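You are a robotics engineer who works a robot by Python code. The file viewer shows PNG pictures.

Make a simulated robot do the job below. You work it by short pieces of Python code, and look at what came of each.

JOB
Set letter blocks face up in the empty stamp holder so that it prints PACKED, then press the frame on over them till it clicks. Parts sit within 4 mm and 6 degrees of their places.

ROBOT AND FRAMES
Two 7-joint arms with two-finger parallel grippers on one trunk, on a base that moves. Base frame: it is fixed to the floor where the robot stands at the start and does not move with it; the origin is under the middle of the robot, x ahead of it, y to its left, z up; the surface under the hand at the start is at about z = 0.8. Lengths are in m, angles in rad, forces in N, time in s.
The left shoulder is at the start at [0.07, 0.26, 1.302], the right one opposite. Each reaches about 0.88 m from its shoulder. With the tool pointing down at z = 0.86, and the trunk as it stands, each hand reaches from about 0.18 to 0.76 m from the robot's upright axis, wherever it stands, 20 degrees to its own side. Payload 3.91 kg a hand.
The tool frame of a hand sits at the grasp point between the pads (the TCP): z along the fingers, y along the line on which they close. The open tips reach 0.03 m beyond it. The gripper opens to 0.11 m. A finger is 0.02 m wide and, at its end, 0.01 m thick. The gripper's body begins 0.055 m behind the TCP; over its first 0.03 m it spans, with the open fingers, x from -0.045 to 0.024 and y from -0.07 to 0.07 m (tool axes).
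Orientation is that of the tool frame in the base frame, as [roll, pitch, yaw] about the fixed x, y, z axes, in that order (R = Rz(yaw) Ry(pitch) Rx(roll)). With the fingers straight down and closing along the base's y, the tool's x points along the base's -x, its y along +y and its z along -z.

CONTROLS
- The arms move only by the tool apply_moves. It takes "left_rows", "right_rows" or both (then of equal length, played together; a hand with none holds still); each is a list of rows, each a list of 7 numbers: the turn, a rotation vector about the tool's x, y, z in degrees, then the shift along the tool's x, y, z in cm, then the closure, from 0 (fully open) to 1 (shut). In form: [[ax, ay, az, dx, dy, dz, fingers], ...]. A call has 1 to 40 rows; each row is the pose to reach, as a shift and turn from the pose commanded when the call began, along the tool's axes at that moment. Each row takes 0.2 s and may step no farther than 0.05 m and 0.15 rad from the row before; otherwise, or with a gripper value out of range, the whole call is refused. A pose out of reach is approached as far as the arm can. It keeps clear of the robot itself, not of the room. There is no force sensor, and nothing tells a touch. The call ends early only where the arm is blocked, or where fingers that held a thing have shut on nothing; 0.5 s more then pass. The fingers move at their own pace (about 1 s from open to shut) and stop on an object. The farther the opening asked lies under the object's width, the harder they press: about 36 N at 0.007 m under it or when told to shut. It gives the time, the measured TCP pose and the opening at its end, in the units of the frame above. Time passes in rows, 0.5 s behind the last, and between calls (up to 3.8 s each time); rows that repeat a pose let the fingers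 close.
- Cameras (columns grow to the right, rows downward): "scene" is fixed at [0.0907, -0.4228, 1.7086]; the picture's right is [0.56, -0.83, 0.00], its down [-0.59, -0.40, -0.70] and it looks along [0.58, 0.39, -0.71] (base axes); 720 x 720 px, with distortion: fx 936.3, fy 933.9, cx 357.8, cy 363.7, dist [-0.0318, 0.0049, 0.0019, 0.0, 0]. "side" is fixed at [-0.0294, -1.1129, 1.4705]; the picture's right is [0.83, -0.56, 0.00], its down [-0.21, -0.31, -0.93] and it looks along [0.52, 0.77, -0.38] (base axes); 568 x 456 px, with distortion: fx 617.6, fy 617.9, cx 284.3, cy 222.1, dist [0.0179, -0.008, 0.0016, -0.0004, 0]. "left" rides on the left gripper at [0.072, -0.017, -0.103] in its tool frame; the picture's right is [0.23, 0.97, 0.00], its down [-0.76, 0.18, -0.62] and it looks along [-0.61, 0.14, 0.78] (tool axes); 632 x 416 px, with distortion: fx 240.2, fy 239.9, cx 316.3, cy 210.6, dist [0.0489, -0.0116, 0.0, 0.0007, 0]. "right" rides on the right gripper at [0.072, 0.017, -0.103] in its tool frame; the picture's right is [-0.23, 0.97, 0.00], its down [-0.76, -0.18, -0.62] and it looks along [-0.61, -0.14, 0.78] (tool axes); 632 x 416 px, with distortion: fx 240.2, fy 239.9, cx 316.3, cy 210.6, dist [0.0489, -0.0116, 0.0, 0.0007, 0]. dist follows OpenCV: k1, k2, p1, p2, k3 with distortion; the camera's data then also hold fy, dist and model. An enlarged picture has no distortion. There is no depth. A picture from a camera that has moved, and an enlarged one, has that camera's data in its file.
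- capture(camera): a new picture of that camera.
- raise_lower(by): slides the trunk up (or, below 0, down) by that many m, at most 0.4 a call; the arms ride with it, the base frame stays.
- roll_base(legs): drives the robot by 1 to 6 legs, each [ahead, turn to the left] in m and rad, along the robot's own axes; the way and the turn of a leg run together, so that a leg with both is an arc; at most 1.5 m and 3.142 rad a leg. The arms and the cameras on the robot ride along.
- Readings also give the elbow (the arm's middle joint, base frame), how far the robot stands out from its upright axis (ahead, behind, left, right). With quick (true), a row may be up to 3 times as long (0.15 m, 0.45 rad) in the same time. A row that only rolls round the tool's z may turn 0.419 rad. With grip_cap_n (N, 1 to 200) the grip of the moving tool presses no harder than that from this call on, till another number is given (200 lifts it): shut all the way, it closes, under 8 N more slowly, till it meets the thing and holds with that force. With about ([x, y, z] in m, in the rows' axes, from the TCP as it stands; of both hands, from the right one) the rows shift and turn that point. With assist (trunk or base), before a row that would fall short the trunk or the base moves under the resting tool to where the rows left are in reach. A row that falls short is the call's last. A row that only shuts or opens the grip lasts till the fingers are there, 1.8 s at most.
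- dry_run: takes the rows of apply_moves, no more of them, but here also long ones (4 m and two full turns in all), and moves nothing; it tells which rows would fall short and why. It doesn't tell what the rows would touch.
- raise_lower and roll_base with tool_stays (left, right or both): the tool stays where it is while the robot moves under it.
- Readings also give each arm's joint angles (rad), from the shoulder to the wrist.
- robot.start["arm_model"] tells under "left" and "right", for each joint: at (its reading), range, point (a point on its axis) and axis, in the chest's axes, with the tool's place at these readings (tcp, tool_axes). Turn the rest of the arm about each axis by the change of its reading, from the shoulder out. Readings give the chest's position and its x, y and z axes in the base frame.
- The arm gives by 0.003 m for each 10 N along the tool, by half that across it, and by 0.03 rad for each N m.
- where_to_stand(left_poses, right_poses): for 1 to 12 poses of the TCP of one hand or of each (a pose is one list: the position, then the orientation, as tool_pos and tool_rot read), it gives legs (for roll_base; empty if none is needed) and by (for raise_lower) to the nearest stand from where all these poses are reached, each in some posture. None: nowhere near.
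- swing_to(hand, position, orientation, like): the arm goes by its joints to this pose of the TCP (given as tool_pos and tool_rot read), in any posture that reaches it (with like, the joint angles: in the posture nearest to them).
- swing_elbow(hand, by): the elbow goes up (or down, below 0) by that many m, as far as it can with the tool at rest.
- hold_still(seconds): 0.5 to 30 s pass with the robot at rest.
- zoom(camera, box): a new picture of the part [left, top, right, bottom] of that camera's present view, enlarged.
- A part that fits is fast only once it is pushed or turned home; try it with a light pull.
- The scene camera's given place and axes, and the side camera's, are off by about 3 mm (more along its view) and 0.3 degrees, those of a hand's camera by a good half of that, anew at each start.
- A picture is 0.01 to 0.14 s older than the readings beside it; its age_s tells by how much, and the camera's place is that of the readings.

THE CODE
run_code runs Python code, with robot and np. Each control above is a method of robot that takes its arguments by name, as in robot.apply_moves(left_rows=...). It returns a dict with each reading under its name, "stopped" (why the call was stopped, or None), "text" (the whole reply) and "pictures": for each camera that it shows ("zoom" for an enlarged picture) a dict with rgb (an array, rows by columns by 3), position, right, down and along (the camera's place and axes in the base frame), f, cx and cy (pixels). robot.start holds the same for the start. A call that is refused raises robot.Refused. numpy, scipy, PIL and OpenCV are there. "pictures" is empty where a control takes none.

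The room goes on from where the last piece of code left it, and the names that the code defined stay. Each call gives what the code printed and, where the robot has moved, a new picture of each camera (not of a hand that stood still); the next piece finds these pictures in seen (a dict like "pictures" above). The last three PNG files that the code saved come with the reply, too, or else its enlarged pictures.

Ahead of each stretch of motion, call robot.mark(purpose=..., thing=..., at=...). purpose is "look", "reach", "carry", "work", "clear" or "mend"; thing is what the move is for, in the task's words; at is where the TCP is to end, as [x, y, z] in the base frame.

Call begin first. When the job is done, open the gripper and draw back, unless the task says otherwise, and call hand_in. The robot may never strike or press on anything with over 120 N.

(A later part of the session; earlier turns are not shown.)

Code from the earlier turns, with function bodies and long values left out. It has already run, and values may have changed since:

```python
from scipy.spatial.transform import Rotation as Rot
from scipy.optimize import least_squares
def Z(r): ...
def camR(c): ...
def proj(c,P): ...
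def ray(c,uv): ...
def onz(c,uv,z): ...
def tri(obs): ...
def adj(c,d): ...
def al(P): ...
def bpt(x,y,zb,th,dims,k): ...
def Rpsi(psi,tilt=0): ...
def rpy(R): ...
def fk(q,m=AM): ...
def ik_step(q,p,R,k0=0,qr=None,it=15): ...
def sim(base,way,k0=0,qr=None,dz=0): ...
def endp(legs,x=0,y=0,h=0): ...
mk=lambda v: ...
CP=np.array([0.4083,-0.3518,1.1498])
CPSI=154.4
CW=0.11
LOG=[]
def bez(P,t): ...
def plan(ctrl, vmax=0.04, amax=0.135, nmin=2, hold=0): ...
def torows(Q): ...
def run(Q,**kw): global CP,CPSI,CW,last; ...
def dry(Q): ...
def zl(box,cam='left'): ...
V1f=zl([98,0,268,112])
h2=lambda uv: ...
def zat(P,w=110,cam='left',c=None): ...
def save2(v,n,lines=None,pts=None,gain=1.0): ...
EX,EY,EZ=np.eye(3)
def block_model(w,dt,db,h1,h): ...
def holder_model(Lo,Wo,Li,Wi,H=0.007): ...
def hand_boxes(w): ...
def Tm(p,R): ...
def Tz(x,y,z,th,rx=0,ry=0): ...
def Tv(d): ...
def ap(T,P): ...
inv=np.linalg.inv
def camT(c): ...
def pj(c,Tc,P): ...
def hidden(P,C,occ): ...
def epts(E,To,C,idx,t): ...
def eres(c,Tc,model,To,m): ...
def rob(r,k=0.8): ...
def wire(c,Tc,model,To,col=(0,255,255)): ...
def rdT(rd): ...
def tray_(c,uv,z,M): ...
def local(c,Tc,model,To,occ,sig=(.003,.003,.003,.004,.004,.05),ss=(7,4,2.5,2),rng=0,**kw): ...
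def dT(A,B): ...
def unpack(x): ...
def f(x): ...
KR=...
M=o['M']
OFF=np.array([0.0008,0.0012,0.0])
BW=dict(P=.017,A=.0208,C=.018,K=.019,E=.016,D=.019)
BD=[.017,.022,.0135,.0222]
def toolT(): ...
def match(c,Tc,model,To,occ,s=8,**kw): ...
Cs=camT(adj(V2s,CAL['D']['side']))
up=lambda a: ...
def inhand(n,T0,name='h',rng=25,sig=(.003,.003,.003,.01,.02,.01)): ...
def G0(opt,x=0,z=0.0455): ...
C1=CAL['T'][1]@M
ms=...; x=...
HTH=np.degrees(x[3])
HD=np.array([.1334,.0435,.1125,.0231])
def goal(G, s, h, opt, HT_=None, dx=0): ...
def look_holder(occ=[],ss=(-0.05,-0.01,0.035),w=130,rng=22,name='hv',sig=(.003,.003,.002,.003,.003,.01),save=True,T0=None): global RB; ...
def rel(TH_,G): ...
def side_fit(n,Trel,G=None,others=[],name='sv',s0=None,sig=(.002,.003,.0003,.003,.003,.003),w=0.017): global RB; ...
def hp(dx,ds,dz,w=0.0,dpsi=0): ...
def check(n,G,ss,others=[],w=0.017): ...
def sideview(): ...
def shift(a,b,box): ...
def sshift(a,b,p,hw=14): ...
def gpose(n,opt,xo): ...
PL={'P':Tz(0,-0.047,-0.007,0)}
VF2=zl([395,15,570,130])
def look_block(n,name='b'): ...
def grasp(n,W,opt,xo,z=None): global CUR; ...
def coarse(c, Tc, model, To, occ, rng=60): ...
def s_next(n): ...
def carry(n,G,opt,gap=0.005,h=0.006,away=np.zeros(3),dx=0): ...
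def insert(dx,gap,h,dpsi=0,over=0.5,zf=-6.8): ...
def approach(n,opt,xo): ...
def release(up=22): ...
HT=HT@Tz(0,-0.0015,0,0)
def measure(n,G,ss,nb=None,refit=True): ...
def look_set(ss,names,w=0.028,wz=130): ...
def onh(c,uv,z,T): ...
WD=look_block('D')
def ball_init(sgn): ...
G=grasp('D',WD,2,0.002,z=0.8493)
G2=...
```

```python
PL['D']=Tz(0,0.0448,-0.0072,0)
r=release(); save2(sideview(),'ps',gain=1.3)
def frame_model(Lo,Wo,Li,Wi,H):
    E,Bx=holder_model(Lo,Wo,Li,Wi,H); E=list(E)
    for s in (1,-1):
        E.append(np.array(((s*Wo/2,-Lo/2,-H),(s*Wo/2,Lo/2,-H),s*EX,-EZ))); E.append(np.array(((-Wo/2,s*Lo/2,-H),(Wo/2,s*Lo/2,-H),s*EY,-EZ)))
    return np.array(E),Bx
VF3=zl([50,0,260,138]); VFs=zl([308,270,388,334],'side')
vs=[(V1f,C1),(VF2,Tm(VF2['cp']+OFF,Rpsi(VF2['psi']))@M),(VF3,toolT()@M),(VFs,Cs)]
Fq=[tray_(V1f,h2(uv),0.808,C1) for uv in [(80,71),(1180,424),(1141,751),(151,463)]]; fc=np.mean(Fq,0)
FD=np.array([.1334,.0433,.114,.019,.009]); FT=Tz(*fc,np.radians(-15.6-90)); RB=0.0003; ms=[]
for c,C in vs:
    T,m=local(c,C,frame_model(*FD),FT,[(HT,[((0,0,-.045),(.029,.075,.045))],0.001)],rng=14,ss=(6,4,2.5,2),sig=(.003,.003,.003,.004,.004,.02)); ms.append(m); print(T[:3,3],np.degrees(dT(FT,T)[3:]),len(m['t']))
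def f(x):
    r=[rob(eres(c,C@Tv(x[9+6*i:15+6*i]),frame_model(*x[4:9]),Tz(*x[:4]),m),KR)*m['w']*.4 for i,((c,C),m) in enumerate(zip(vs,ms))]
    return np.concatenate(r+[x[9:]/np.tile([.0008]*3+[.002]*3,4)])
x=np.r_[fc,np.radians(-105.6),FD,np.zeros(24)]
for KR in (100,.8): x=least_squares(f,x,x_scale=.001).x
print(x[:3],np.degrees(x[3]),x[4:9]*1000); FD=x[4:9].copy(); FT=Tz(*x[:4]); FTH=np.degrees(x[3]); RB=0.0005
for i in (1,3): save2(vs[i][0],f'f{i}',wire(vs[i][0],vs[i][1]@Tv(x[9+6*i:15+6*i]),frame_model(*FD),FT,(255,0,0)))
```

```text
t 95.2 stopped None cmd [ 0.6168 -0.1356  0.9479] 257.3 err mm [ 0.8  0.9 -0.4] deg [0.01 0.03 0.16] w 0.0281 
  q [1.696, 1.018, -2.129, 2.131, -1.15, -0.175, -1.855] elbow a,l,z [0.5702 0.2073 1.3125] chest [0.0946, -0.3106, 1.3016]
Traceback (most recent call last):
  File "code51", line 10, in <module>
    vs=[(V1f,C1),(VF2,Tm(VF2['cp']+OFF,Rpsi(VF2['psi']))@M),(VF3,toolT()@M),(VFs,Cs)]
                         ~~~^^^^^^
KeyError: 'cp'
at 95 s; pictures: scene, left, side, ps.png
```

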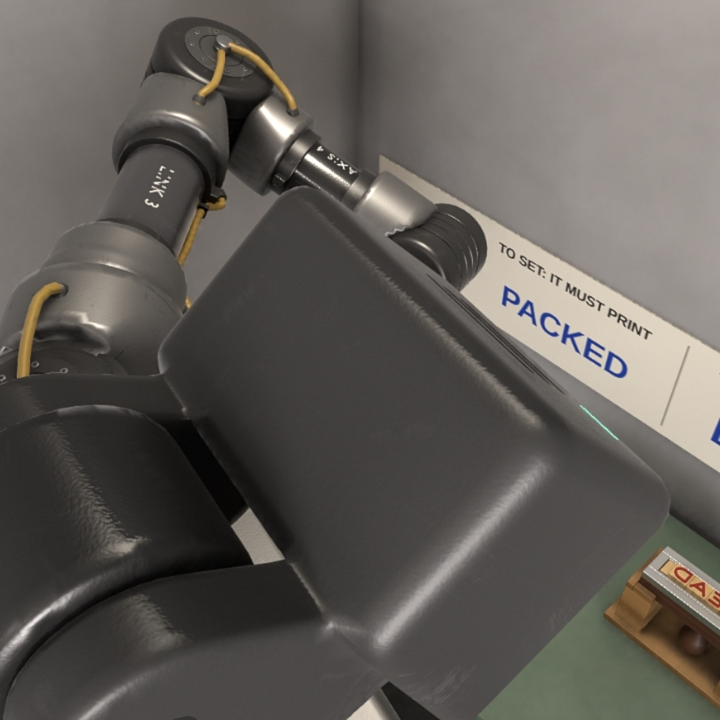

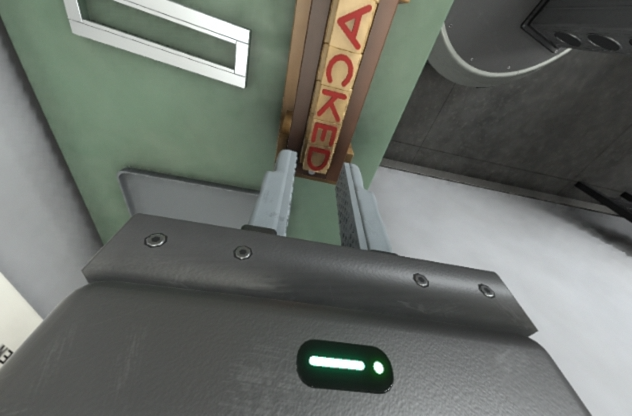

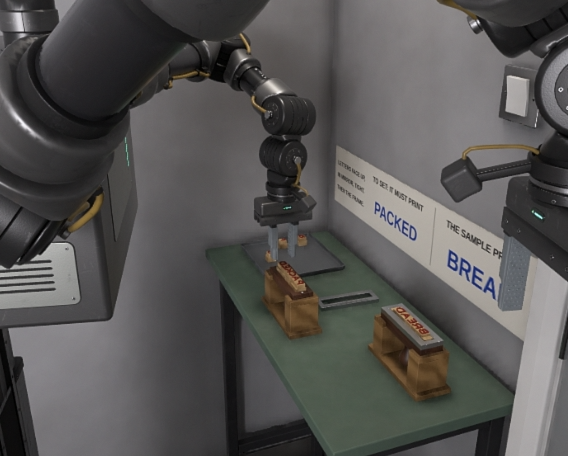

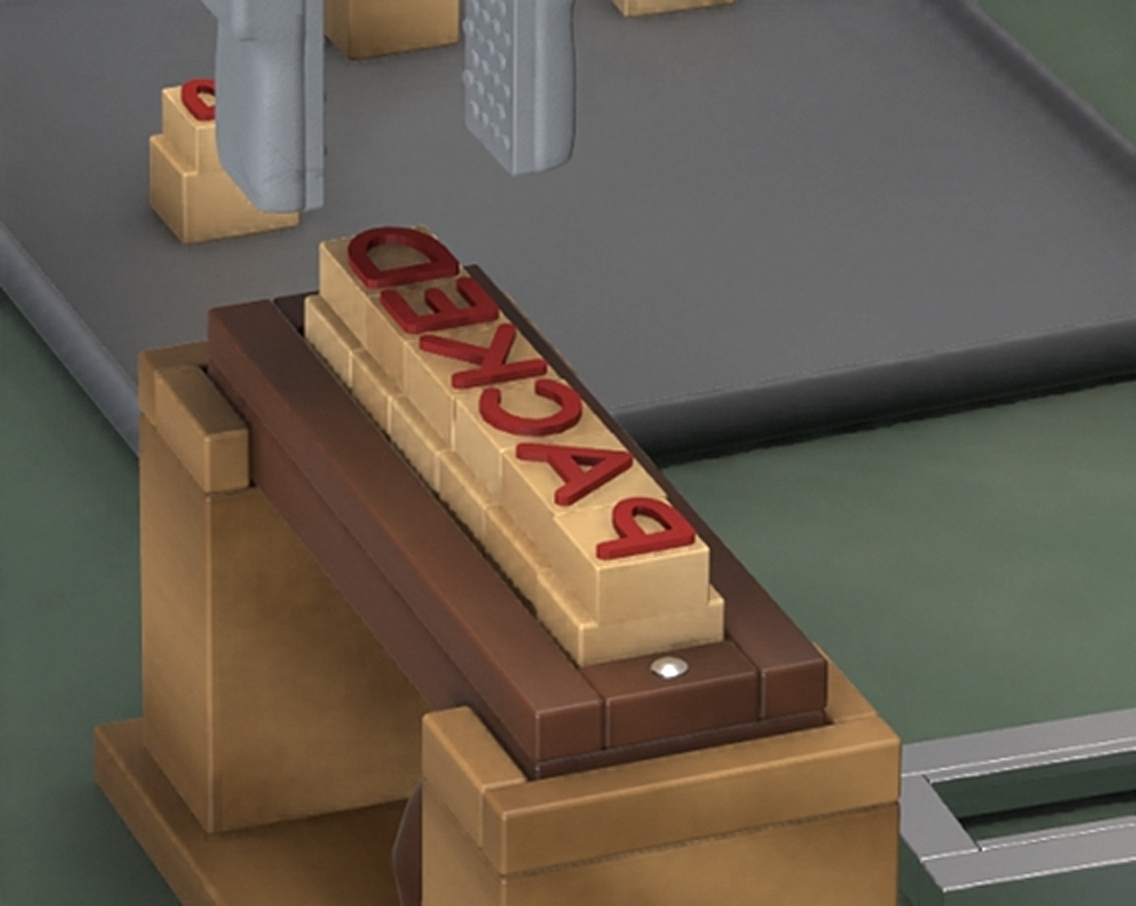

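```python
lg=[l for l in LOG if abs(l[2]['t']-27.7)<0.06][0]
vs=[(V1f,C1),(VF2,Tm(lg[0]+OFF,Rpsi(lg[1]))@M),(VF3,toolT()@M),(VFs,Cs)]
Fq=[tray_(V1f,h2(uv),0.808,C1) for uv in [(80,71),(1180,424),(1141,751),(151,463)]]; fc=np.mean(Fq,0)
FD=np.array([.1334,.0433,.114,.019,.009]); FT=Tz(*fc,np.radians(-15.6-90)); RB=0.0003; ms=[]
for c,C in vs:
    T,m=local(c,C,frame_model(*FD),FT,[(HT,[((0,0,-.045),(.029,.075,.045))],0.001)],rng=14,ss=(6,4,2.5,2),sig=(.003,.003,.003,.004,.004,.02)); ms.append(m); print(T[:3,3],np.degrees(dT(FT,T)[3:]),len(m['t']))
def f(x):
    r=[rob(eres(c,C@Tv(x[9+6*i:15+6*i]),frame_model(*x[4:9]),Tz(*x[:4]),m),KR)*m['w']*.4 for i,((c,C),m) in enumerate(zip(vs,ms))]
    return np.concatenate(r+[x[9:]/np.tile([.0008]*3+[.002]*3,4)])
x=np.r_[fc,np.radians(-105.6),FD,np.zeros(24)]
for KR in (100,.8): x=least_squares(f,x,x_scale=.001).x
print(x[:3],np.degrees(x[3]),x[4:9]*1000); FD=x[4:9].copy(); FT=Tz(*x[:4]); FTH=np.degrees(x[3]); RB=0.0005
for i in (1,3): save2(vs[i][0],f'f{i}',wire(vs[i][0],vs[i][1]@Tv(x[9+6*i:15+6*i]),frame_model(*FD),FT,(255,0,0)))
```

```text
[ 0.7435 -0.1976  0.8083] [-1.0034  0.045   0.1057] 596
[ 0.7416 -0.1976  0.8074] [ 0.7429 -0.0665  0.0006] 523
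[ 0.7441 -0.1975  0.8079] [-0.8787  0.1997 -0.0162] 413
[ 0.7399 -0.2005  0.8099] [ 0.2629 -0.0227 -0.6805] 418
[ 0.7429 -0.1974  0.8073] -105.72318209625156 [132.6932  43.4836 113.4679  19.1148   9.046 ]
at 95 s; pictures: f1.png, f3.png
```

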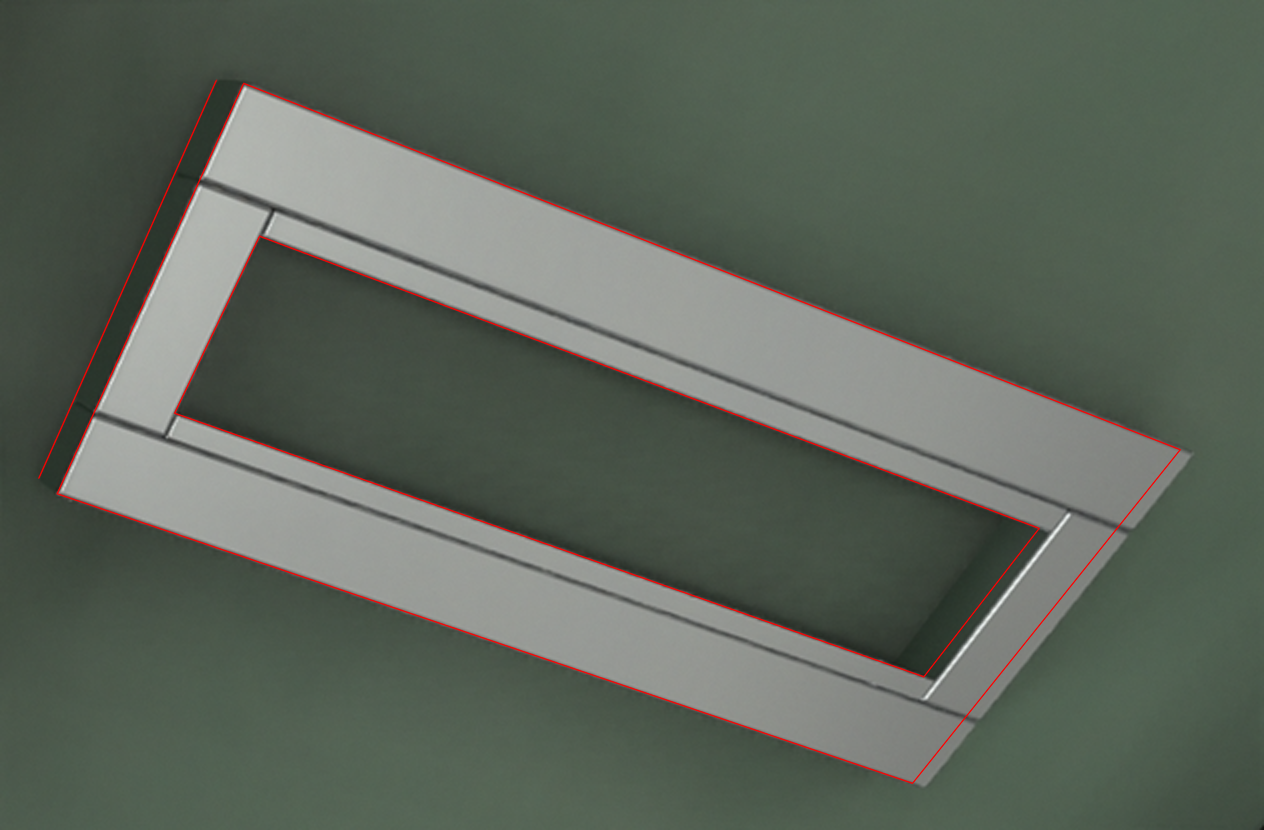

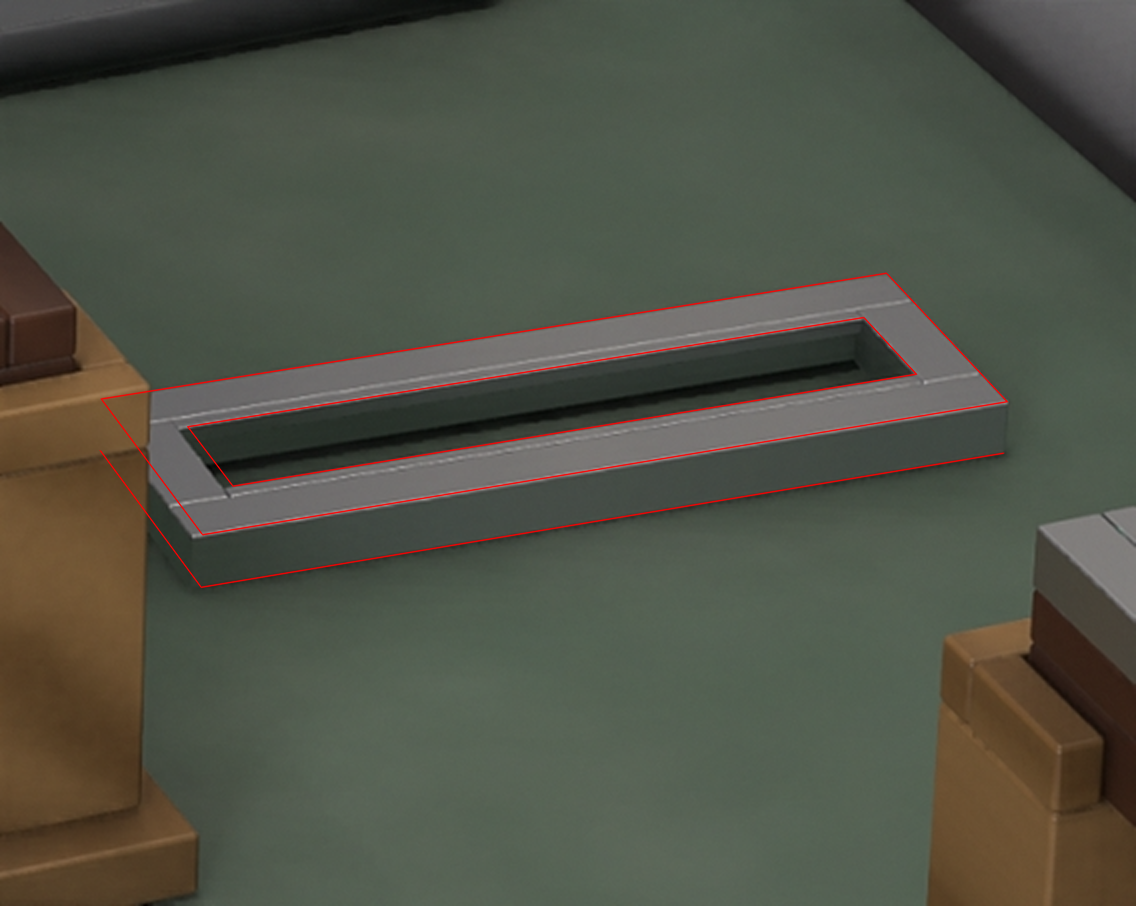

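```python
FD=np.array([.1346,.0435,.115,.0191,.009]); RB=0.0003; ms=[]
for c,C in vs:
    T,m=local(c,C,frame_model(*FD),FT,[(HT,[((0,0,-.045),(.029,.075,.045))],0.001)],rng=14,ss=(6,4,2.5,2),sig=(.003,.003,.003,.002,.002,.02)); ms.append(m); print(T[:3,3],np.degrees(dT(FT,T)[3:]),len(m['t']))
x=np.r_[FT[:3,3],np.radians(FTH),FD,np.zeros(24)]
for KR in (100,.8): x=least_squares(f,x,x_scale=.001).x
print(x[:3],np.degrees(x[3]),x[4:9]*1000); FD=x[4:9].copy(); FT=Tz(*x[:4]); FTH=np.degrees(x[3]); RB=0.0005
psi=FTH+450; p=FT[:3,3]-OFF; g=[p[0],p[1],p[2]-0.007+0.030,psi]; h=[p[0],p[1],g[2]+0.03]
Q=plan([[CP[0],CP[1],0.975,CPSI+8,0.04],[h[0],h[1],0.975,psi,0.064],[*h,psi,0.064]]); t=dry(Q+[np.array([*g,0.06])]); print(t)
robot.mark(purpose='reach',thing='frame',at=[float(v) for v in g[:3]])
r=run(Q)
def look_frame(T0,ss,occ=[],w=130,rng=20,sig=(.003,.003,.002,.004,.004,.02),name='f',wd=None):
    global RB
    c0=robot.capture(camera='left')['pictures']['left']; cs=[zat(ap(toolT()@T0,[0,s,0]),w,c=c0) for s in ss]; mo=frame_model(*FD); RB=0.0003
    occ=occ+[(np.eye(4),hand_boxes(CW if wd is None else wd),0.0005)]
    if rng: T0=coarse(cs[0],M,mo,T0,occ,rng)
    x=np.zeros(6)
    for s_ in (10,5,2.5,2):
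        ms=[match(c,M,mo,T0@Tv(x),occ,s_) for c in cs]
        x=least_squares(lambda x:np.concatenate([rob(eres(c,M,mo,T0@Tv(x),m),max(.8,s_/3))*m['w']*.4 for c,m in zip(cs,ms)]+[x/np.array(sig)]),x,x_scale=sig).x
    T=T0@Tv(x); e=np.concatenate([eres(c,M,mo,T,m) for c,m in zip(cs,ms)]); RB=0.0005
    print('frame in tool mm',np.round(T[:3,3]*1000,2),'tilt (tool xyz)',np.round(np.degrees(Rot.from_matrix(T[:3,:3]@np.round(T[:3,:3]).T).as_rotvec()),2),len(e),'%.2f'%np.median(np.abs(e)))
    if name:
        for i,(c,m) in enumerate(zip(cs,ms)): save2(c,f'{name}{i}',wire(c,M,mo,T,(255,0,0)),gain=1.2)
    return T,cs
TF,csF=look_frame(inv(toolT())@FT,(0.055,0.01,-0.05),rng=35); WF=toolT()@TF; print(dT(FT,WF)*1000)
```

```text
[ 0.7426 -0.1972  0.8078] [-0.099  -0.0592  0.0316] 643
[ 0.7424 -0.1978  0.8063] [ 0.3057 -0.0228  0.1228] 523
[ 0.7427 -0.1972  0.8081] [-0.0676 -0.068  -0.107 ] 497
[ 0.7427 -0.1971  0.8074] [-0.0233 -0.0092 -0.1002] 418
[ 0.7422 -0.1974  0.808 ] -105.7228993162249 [134.2993  43.3739 114.98    19.0607   9.1089]
every row is in reach
t 98.4 stopped None cmd [ 0.7414 -0.1986  0.861 ] 344.3 err mm [ 0.5  0.4 -0.5] deg [ 0.04 -0.19 -0.09] w 0.0632 
  q [1.431, 0.726, -2.012, 1.415, -1.03, -0.026, -0.693] elbow a,l,z [0.6255 0.1168 1.2477] chest [0.0942, -0.3116, 1.3036]
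frame in tool mm [-0.13  0.03 51.83] tilt (tool xyz) [ 0.11 -0.02 -0.1 ] 861 0.40
[ 0.0286 -0.1325  1.1701 -0.3312  2.0066  1.8099]
at 98 s; pictures: scene, left, side, f0.png, f1.png, f2.png
```

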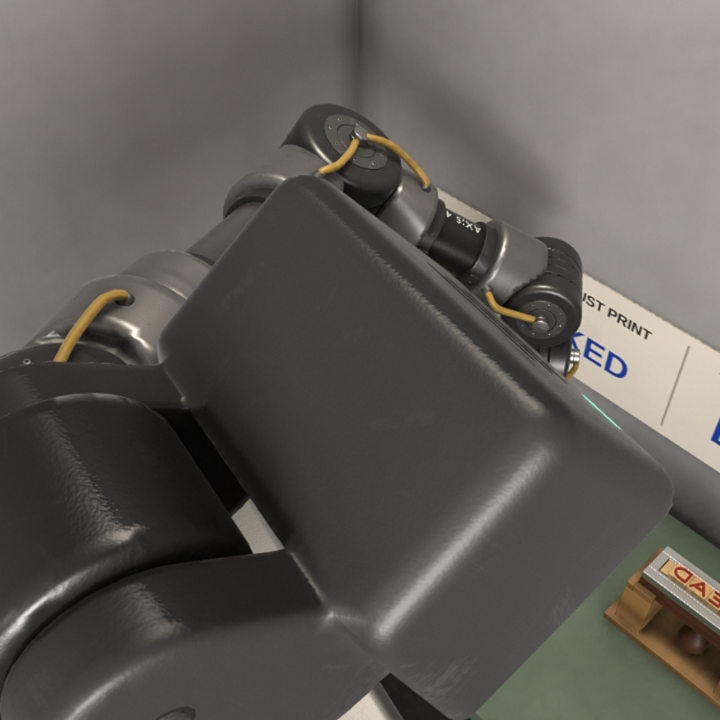

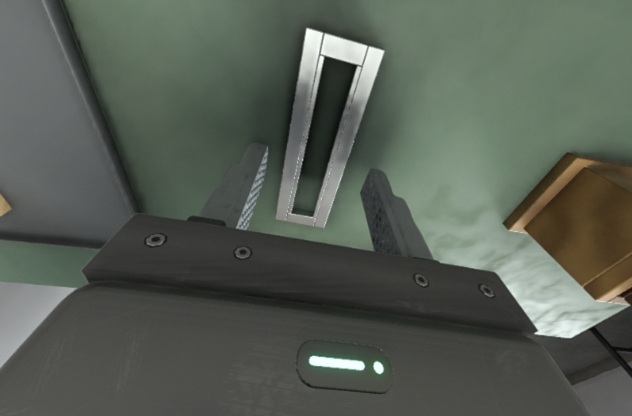

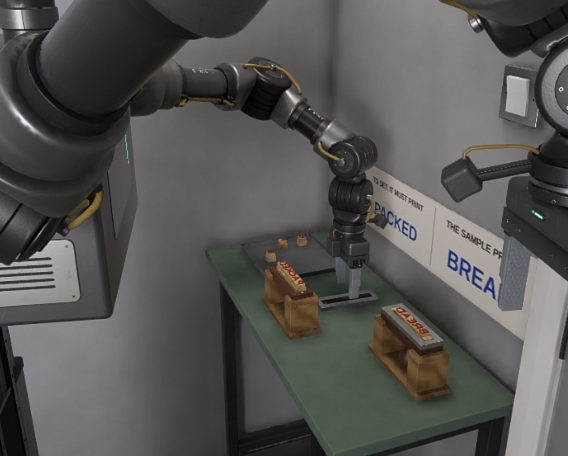

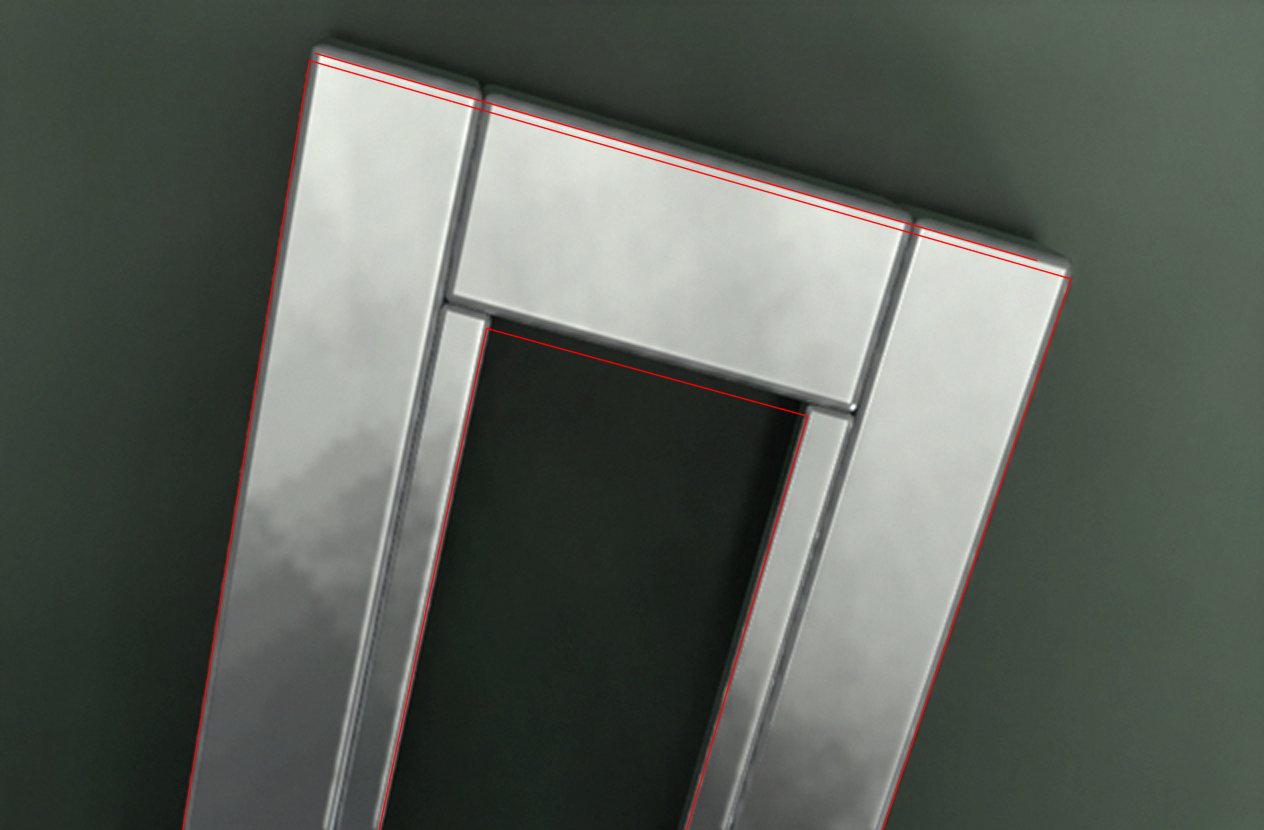

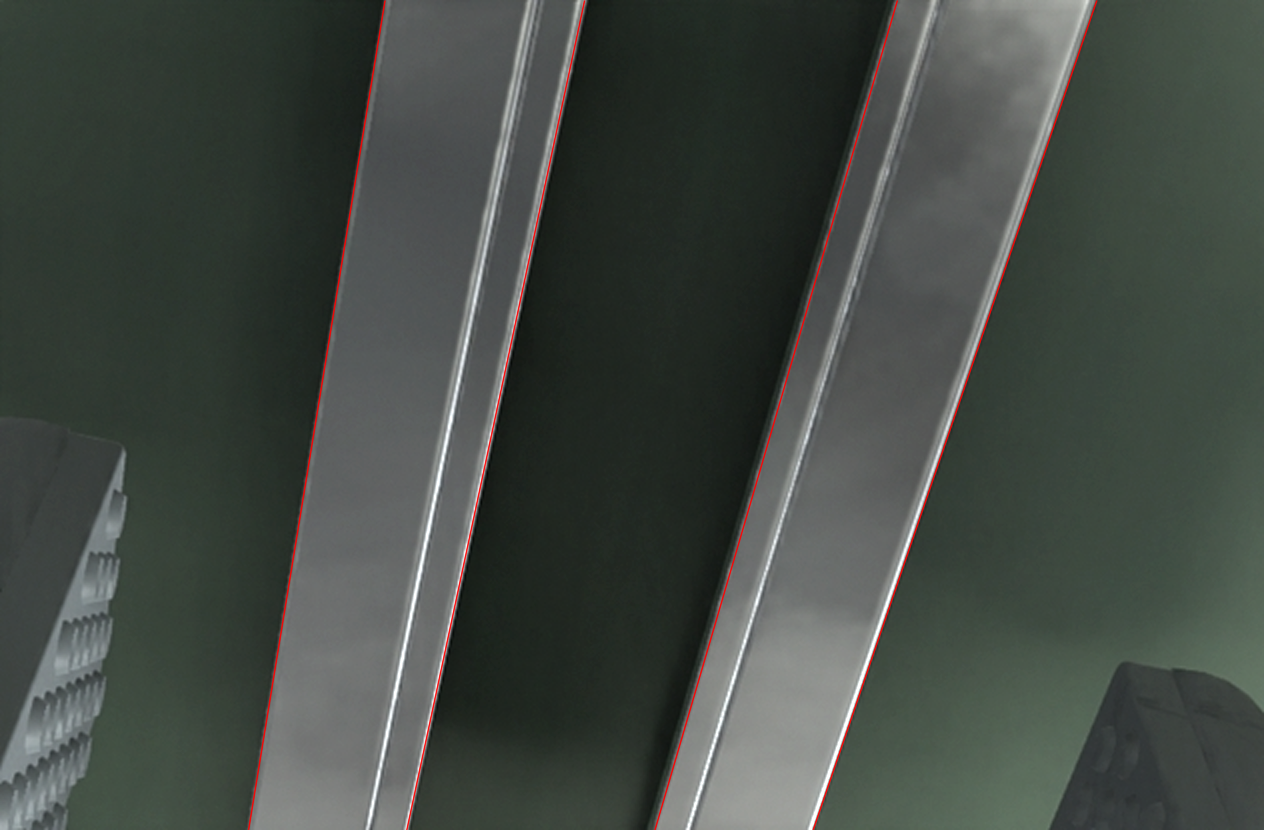

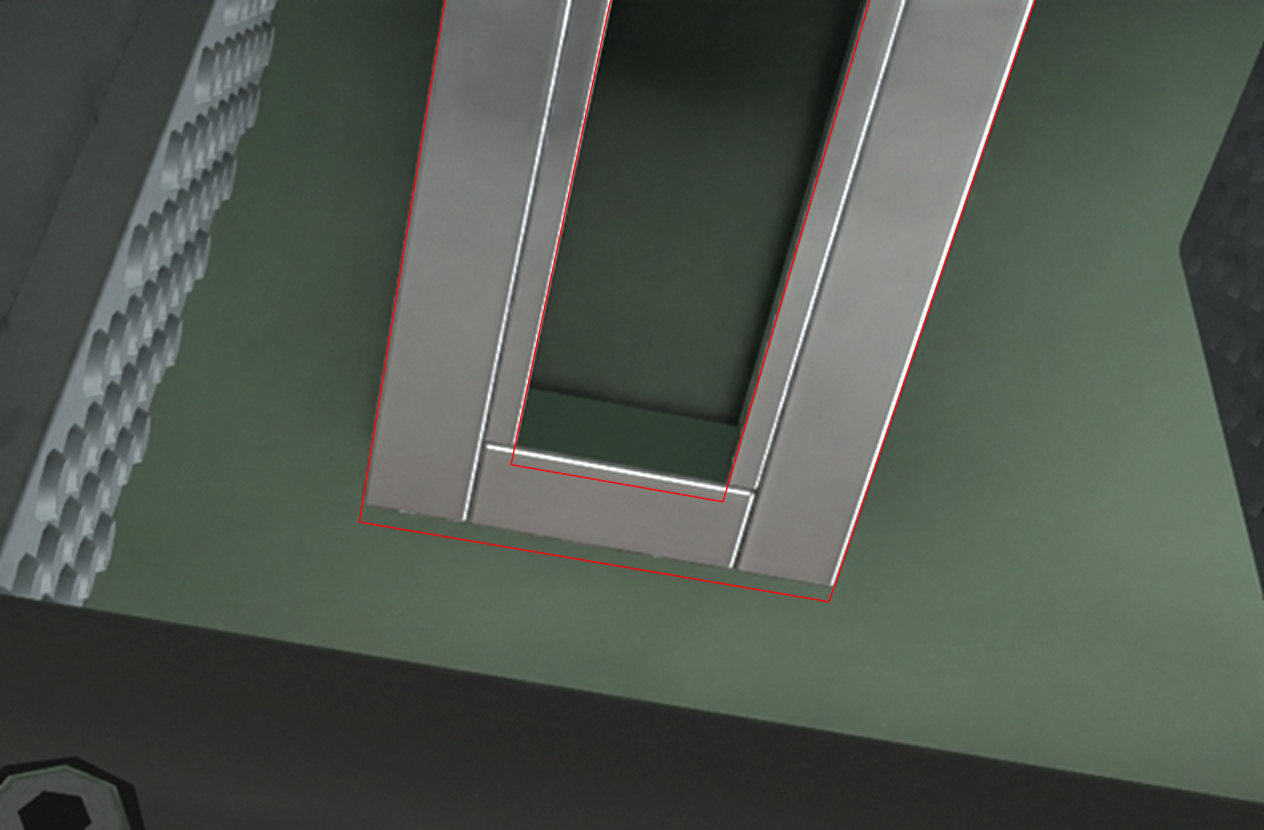

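```python
def fpnp(ob,T0,FD_,free=False):
    def f(x):
        Lo,Wo,Li,Wi=(FD_[0],*x[6:9]) if free else FD_[:4]; T=T0@Tv(x[:6]); r=[]
        for c,uv,k,sx,sy in ob:
            p=[sx*(Wo if k=='o' else Wi)/2,sy*(Lo if k=='o' else Li)/2,-0.0002]; r+=list(pj(c,M,ap(T,p))-h2(uv))
        return np.r_[r,x[3:5]/0.004]
    s=least_squares(f,np.r_[np.zeros(6),FD_[1:4]],x_scale=.001); T=T0@Tv(s.x[:6])
    print(np.round(T[:3,3]*1000,2),np.round(np.degrees(Rot.from_matrix(T[:3,:3]@np.round(T[:3,:3]).T).as_rotvec()),2),s.x[6:]*1000,np.round(s.fun,1)); return T,s.x[6:]
print(np.round(TF[:3,:3]))
ob=[(csF[0],(312,44),'o',-1,1),(csF[0],(1074,263),'o',1,1),(csF[0],(491,315),'i',-1,1),(csF[0],(806,403),'i',1,1),(csF[2],(364,504),'o',-1,-1),(csF[2],(834,586),'o',1,-1),(csF[2],(517,449),'i',-1,-1),(csF[2],(726,486),'i',1,-1)]
TF,_=fpnp(ob,TF,FD); TF2,dd=fpnp(ob,TF,FD,True)
```

```text
[[ 0.  1.  0.]
 [ 1. -0.  0.]
 [ 0.  0. -1.]]
[ 0.48  0.18 52.9 ] [ 0.02  0.2  -0.19] [ 43.3739 114.98    19.0607] [ 0.4  1.2 -0.9  0.2 -0.8 -0.7  1.7 -1.1  0.4  0.9 -0.7 -0.1 -0.7 -0.2  0.4 -0.1  1.  -0.4]
[ 0.53  0.17 52.82] [-0.05  0.2  -0.19] [ 43.5272 114.7568  18.809 ] [-0.3  0.4  0.  -0.1  0.1  0.3  0.5 -0.6 -0.1  0.8 -0.3  0.1  0.1 -0.5 -0.1 -0.6 -0.  -0.3]
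at 98 s; pictures: none, as the robot has not moved
```

```python
g=[*(CP+Rpsi(CPSI)@[0.0005,0.0002,0.0294])]; psi=CPSI+0.15
robot.mark(purpose='reach',thing='frame',at=[float(v) for v in g])
Q=plan([[*g,psi,0.058]],vmax=0.014)
r=run(Q+[Q[-1],np.array([*g,psi,0.0])],grip_cap_n=200)
GF=Tm([0,0,0.0232],np.round(TF[:3,:3]))
GF,csG=look_frame(GF,(0.055,0.01,-0.05),rng=0,wd=0.043)
```

```text
t 100.6 stopped None cmd [ 0.7419 -0.1989  0.8316] 344.4 err mm [-0.1  0.9 -0.2] deg [ 0.13 -0.1  -0.24] w 0.0431 
  q [1.372, 0.696, -2.018, 1.344, -0.981, -0.03, -0.724] elbow a,l,z [0.6269 0.1074 1.2298] chest [0.0941, -0.3117, 1.3036]
frame in tool mm [-0.33 -0.03 23.15] tilt (tool xyz) [ 0.13  0.08 -0.12] 540 0.29
at 101 s; pictures: scene, left, side, f0.png, f1.png, f2.png
```

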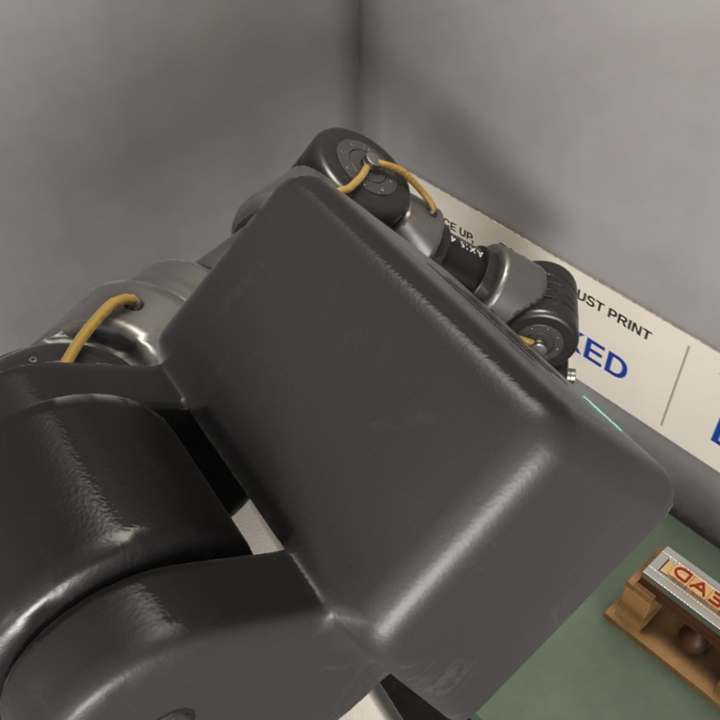

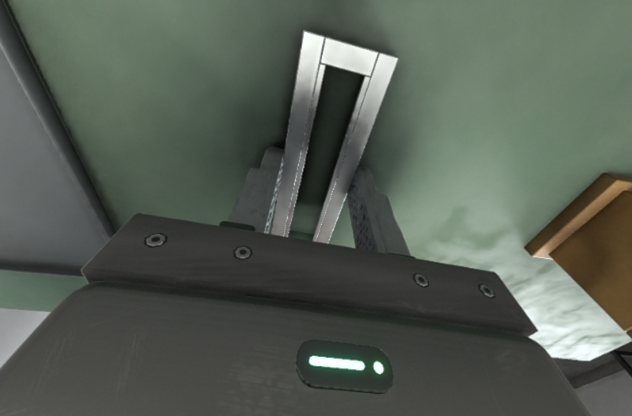

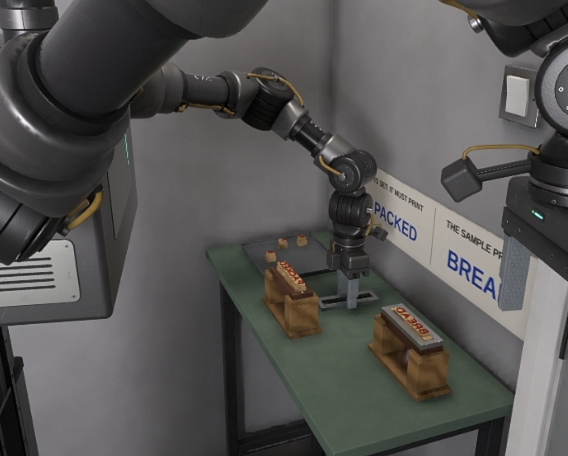

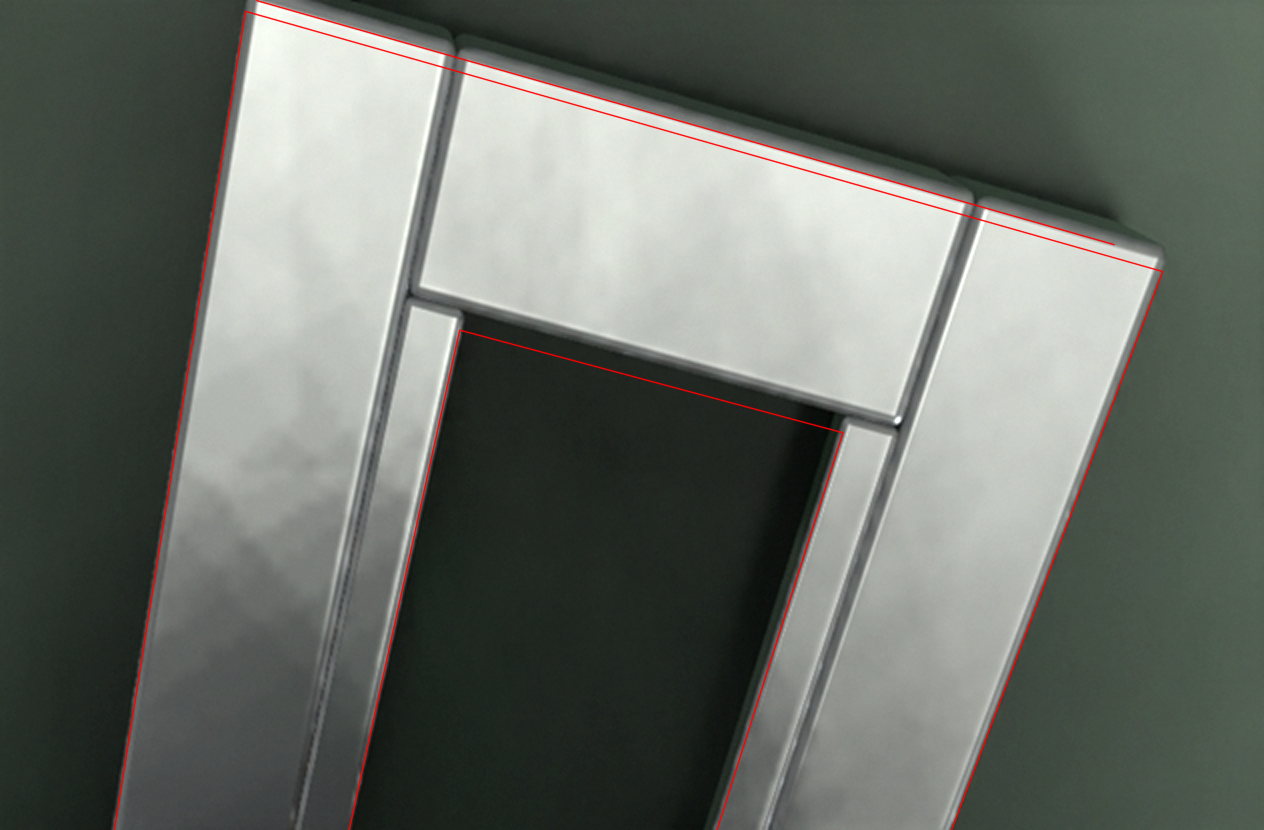

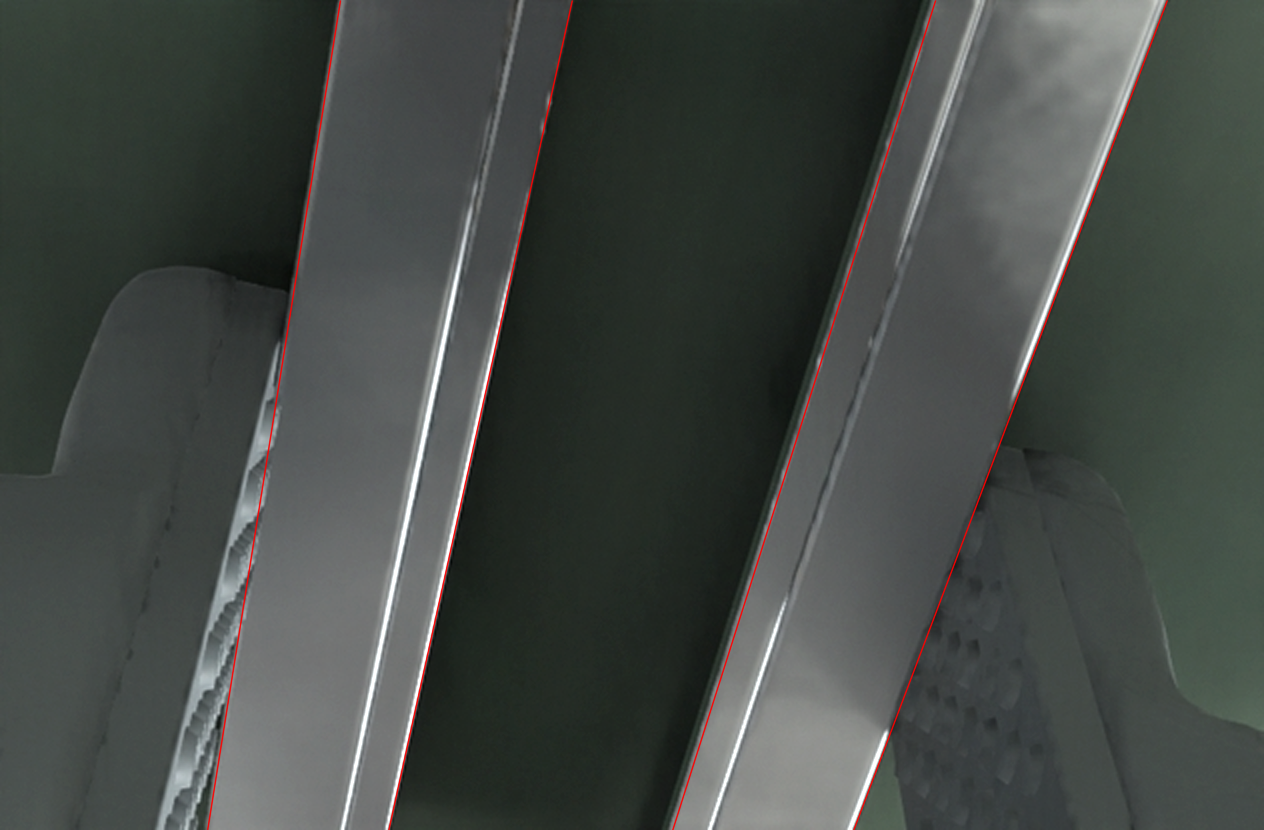

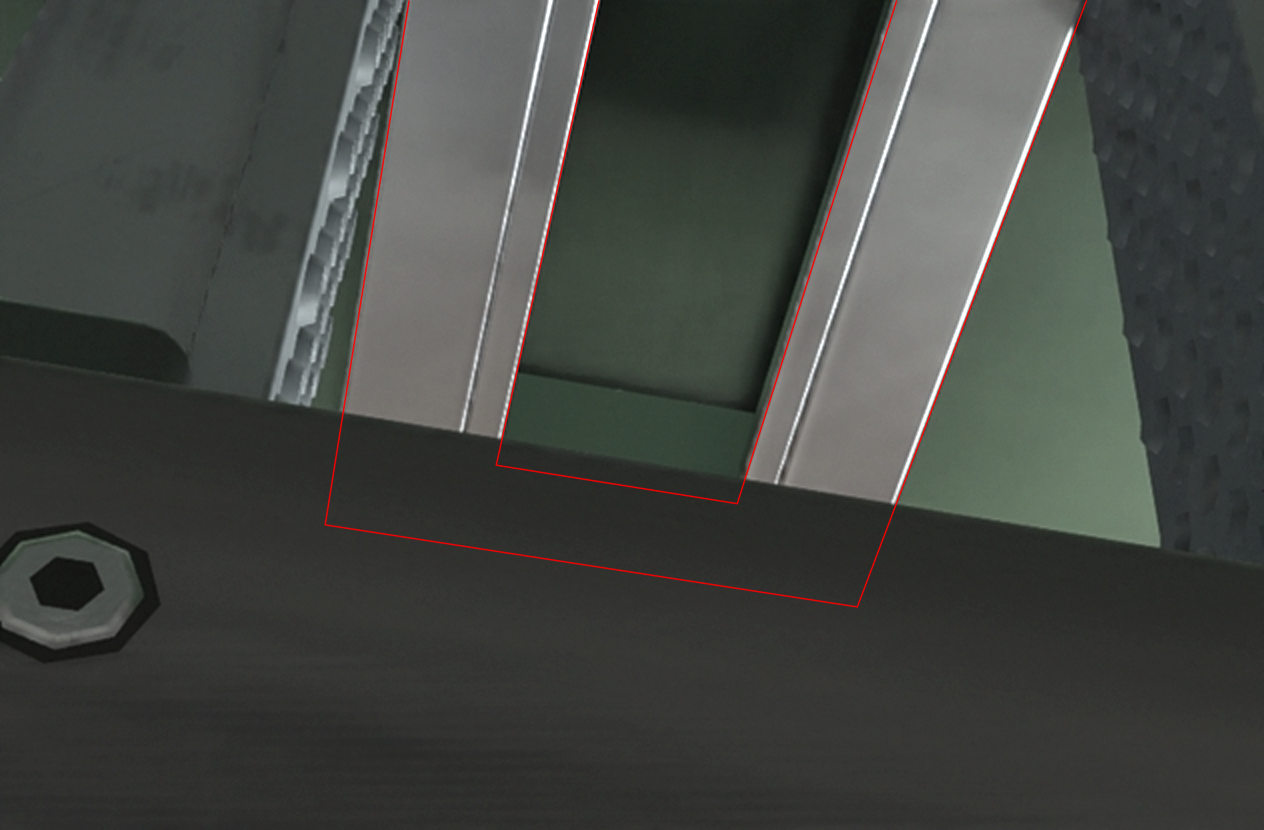

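```python
FD=np.array([.135,.0439,.1152,.0191,.0091])
print(tray_(csG[0],h2((465,313)),0.0244,M)*1000,tray_(csG[0],h2((838,413)),0.0244,M)*1000,tray_(csG[2],h2((635,391)),0.0333,M)*1000)
GF=Tm([0.0003,0,0.0242],GF[:3,:3])
psi=HTH+270+0.0; p=ap(HT,[0.0001,-0.0005,0.0302])-Rpsi(psi)@GF[:3,3]-OFF
robot.mark(purpose='carry',thing='frame',at=[float(p[0]),float(p[1]),float(p[2]-0.021)])
Q=plan([[CP[0],CP[1],1.03,CPSI,0],[p[0],p[1],0.995,psi,0],[*p,psi,0]],vmax=0.032,amax=0.12); print(len(Q),dry(Q))
r=run(Q)
c0=robot.capture(camera='left')['pictures']['left']
def fviews():
    c0=robot.capture(camera='left')['pictures']['left']
    return [zl([278,18,428,117]),zl([262,95,392,181]),zl([250,165,370,244])]
fv=fviews(); THt=inv(toolT())@HT
def fdraw(fv,THt,GF):
    for i,c in enumerate(fv):
        ln=wire(c,M,frame_model(*FD),GF,(255,0,0))
        for k,T in PL.items():
            E=block_model(BW[k],*BD)[0]; E=E[(E[:,0,2]>0.02)&(E[:,1,2]>0.02)]; ln+=wire(c,M,(E,None),THt@T,(0,255,255))
        save2(c,f'f{i}',ln,gain=1.3)
fdraw(fv,THt,GF)
```

```text
[57.6844 -9.5031 24.4   ] [57.7393  9.1532 24.4   ] [-57.2683   0.8857  33.3   ]
17 every row is in reach
t 104.4 stopped None cmd [ 0.6064 -0.1805  0.9419] 257.3 err mm [ 1.9  1.6 -1.7] deg [ 0.01  0.03 -0.19] w 0.0431 
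  q [1.662, 0.887, -2.107, 2.136, -1.143, -0.194, -1.728] elbow a,l,z [0.5978 0.1705 1.3095] chest [0.0938, -0.3099, 1.3011]
at 104 s; pictures: scene, left, side, f0.png, f1.png, f2.png
```

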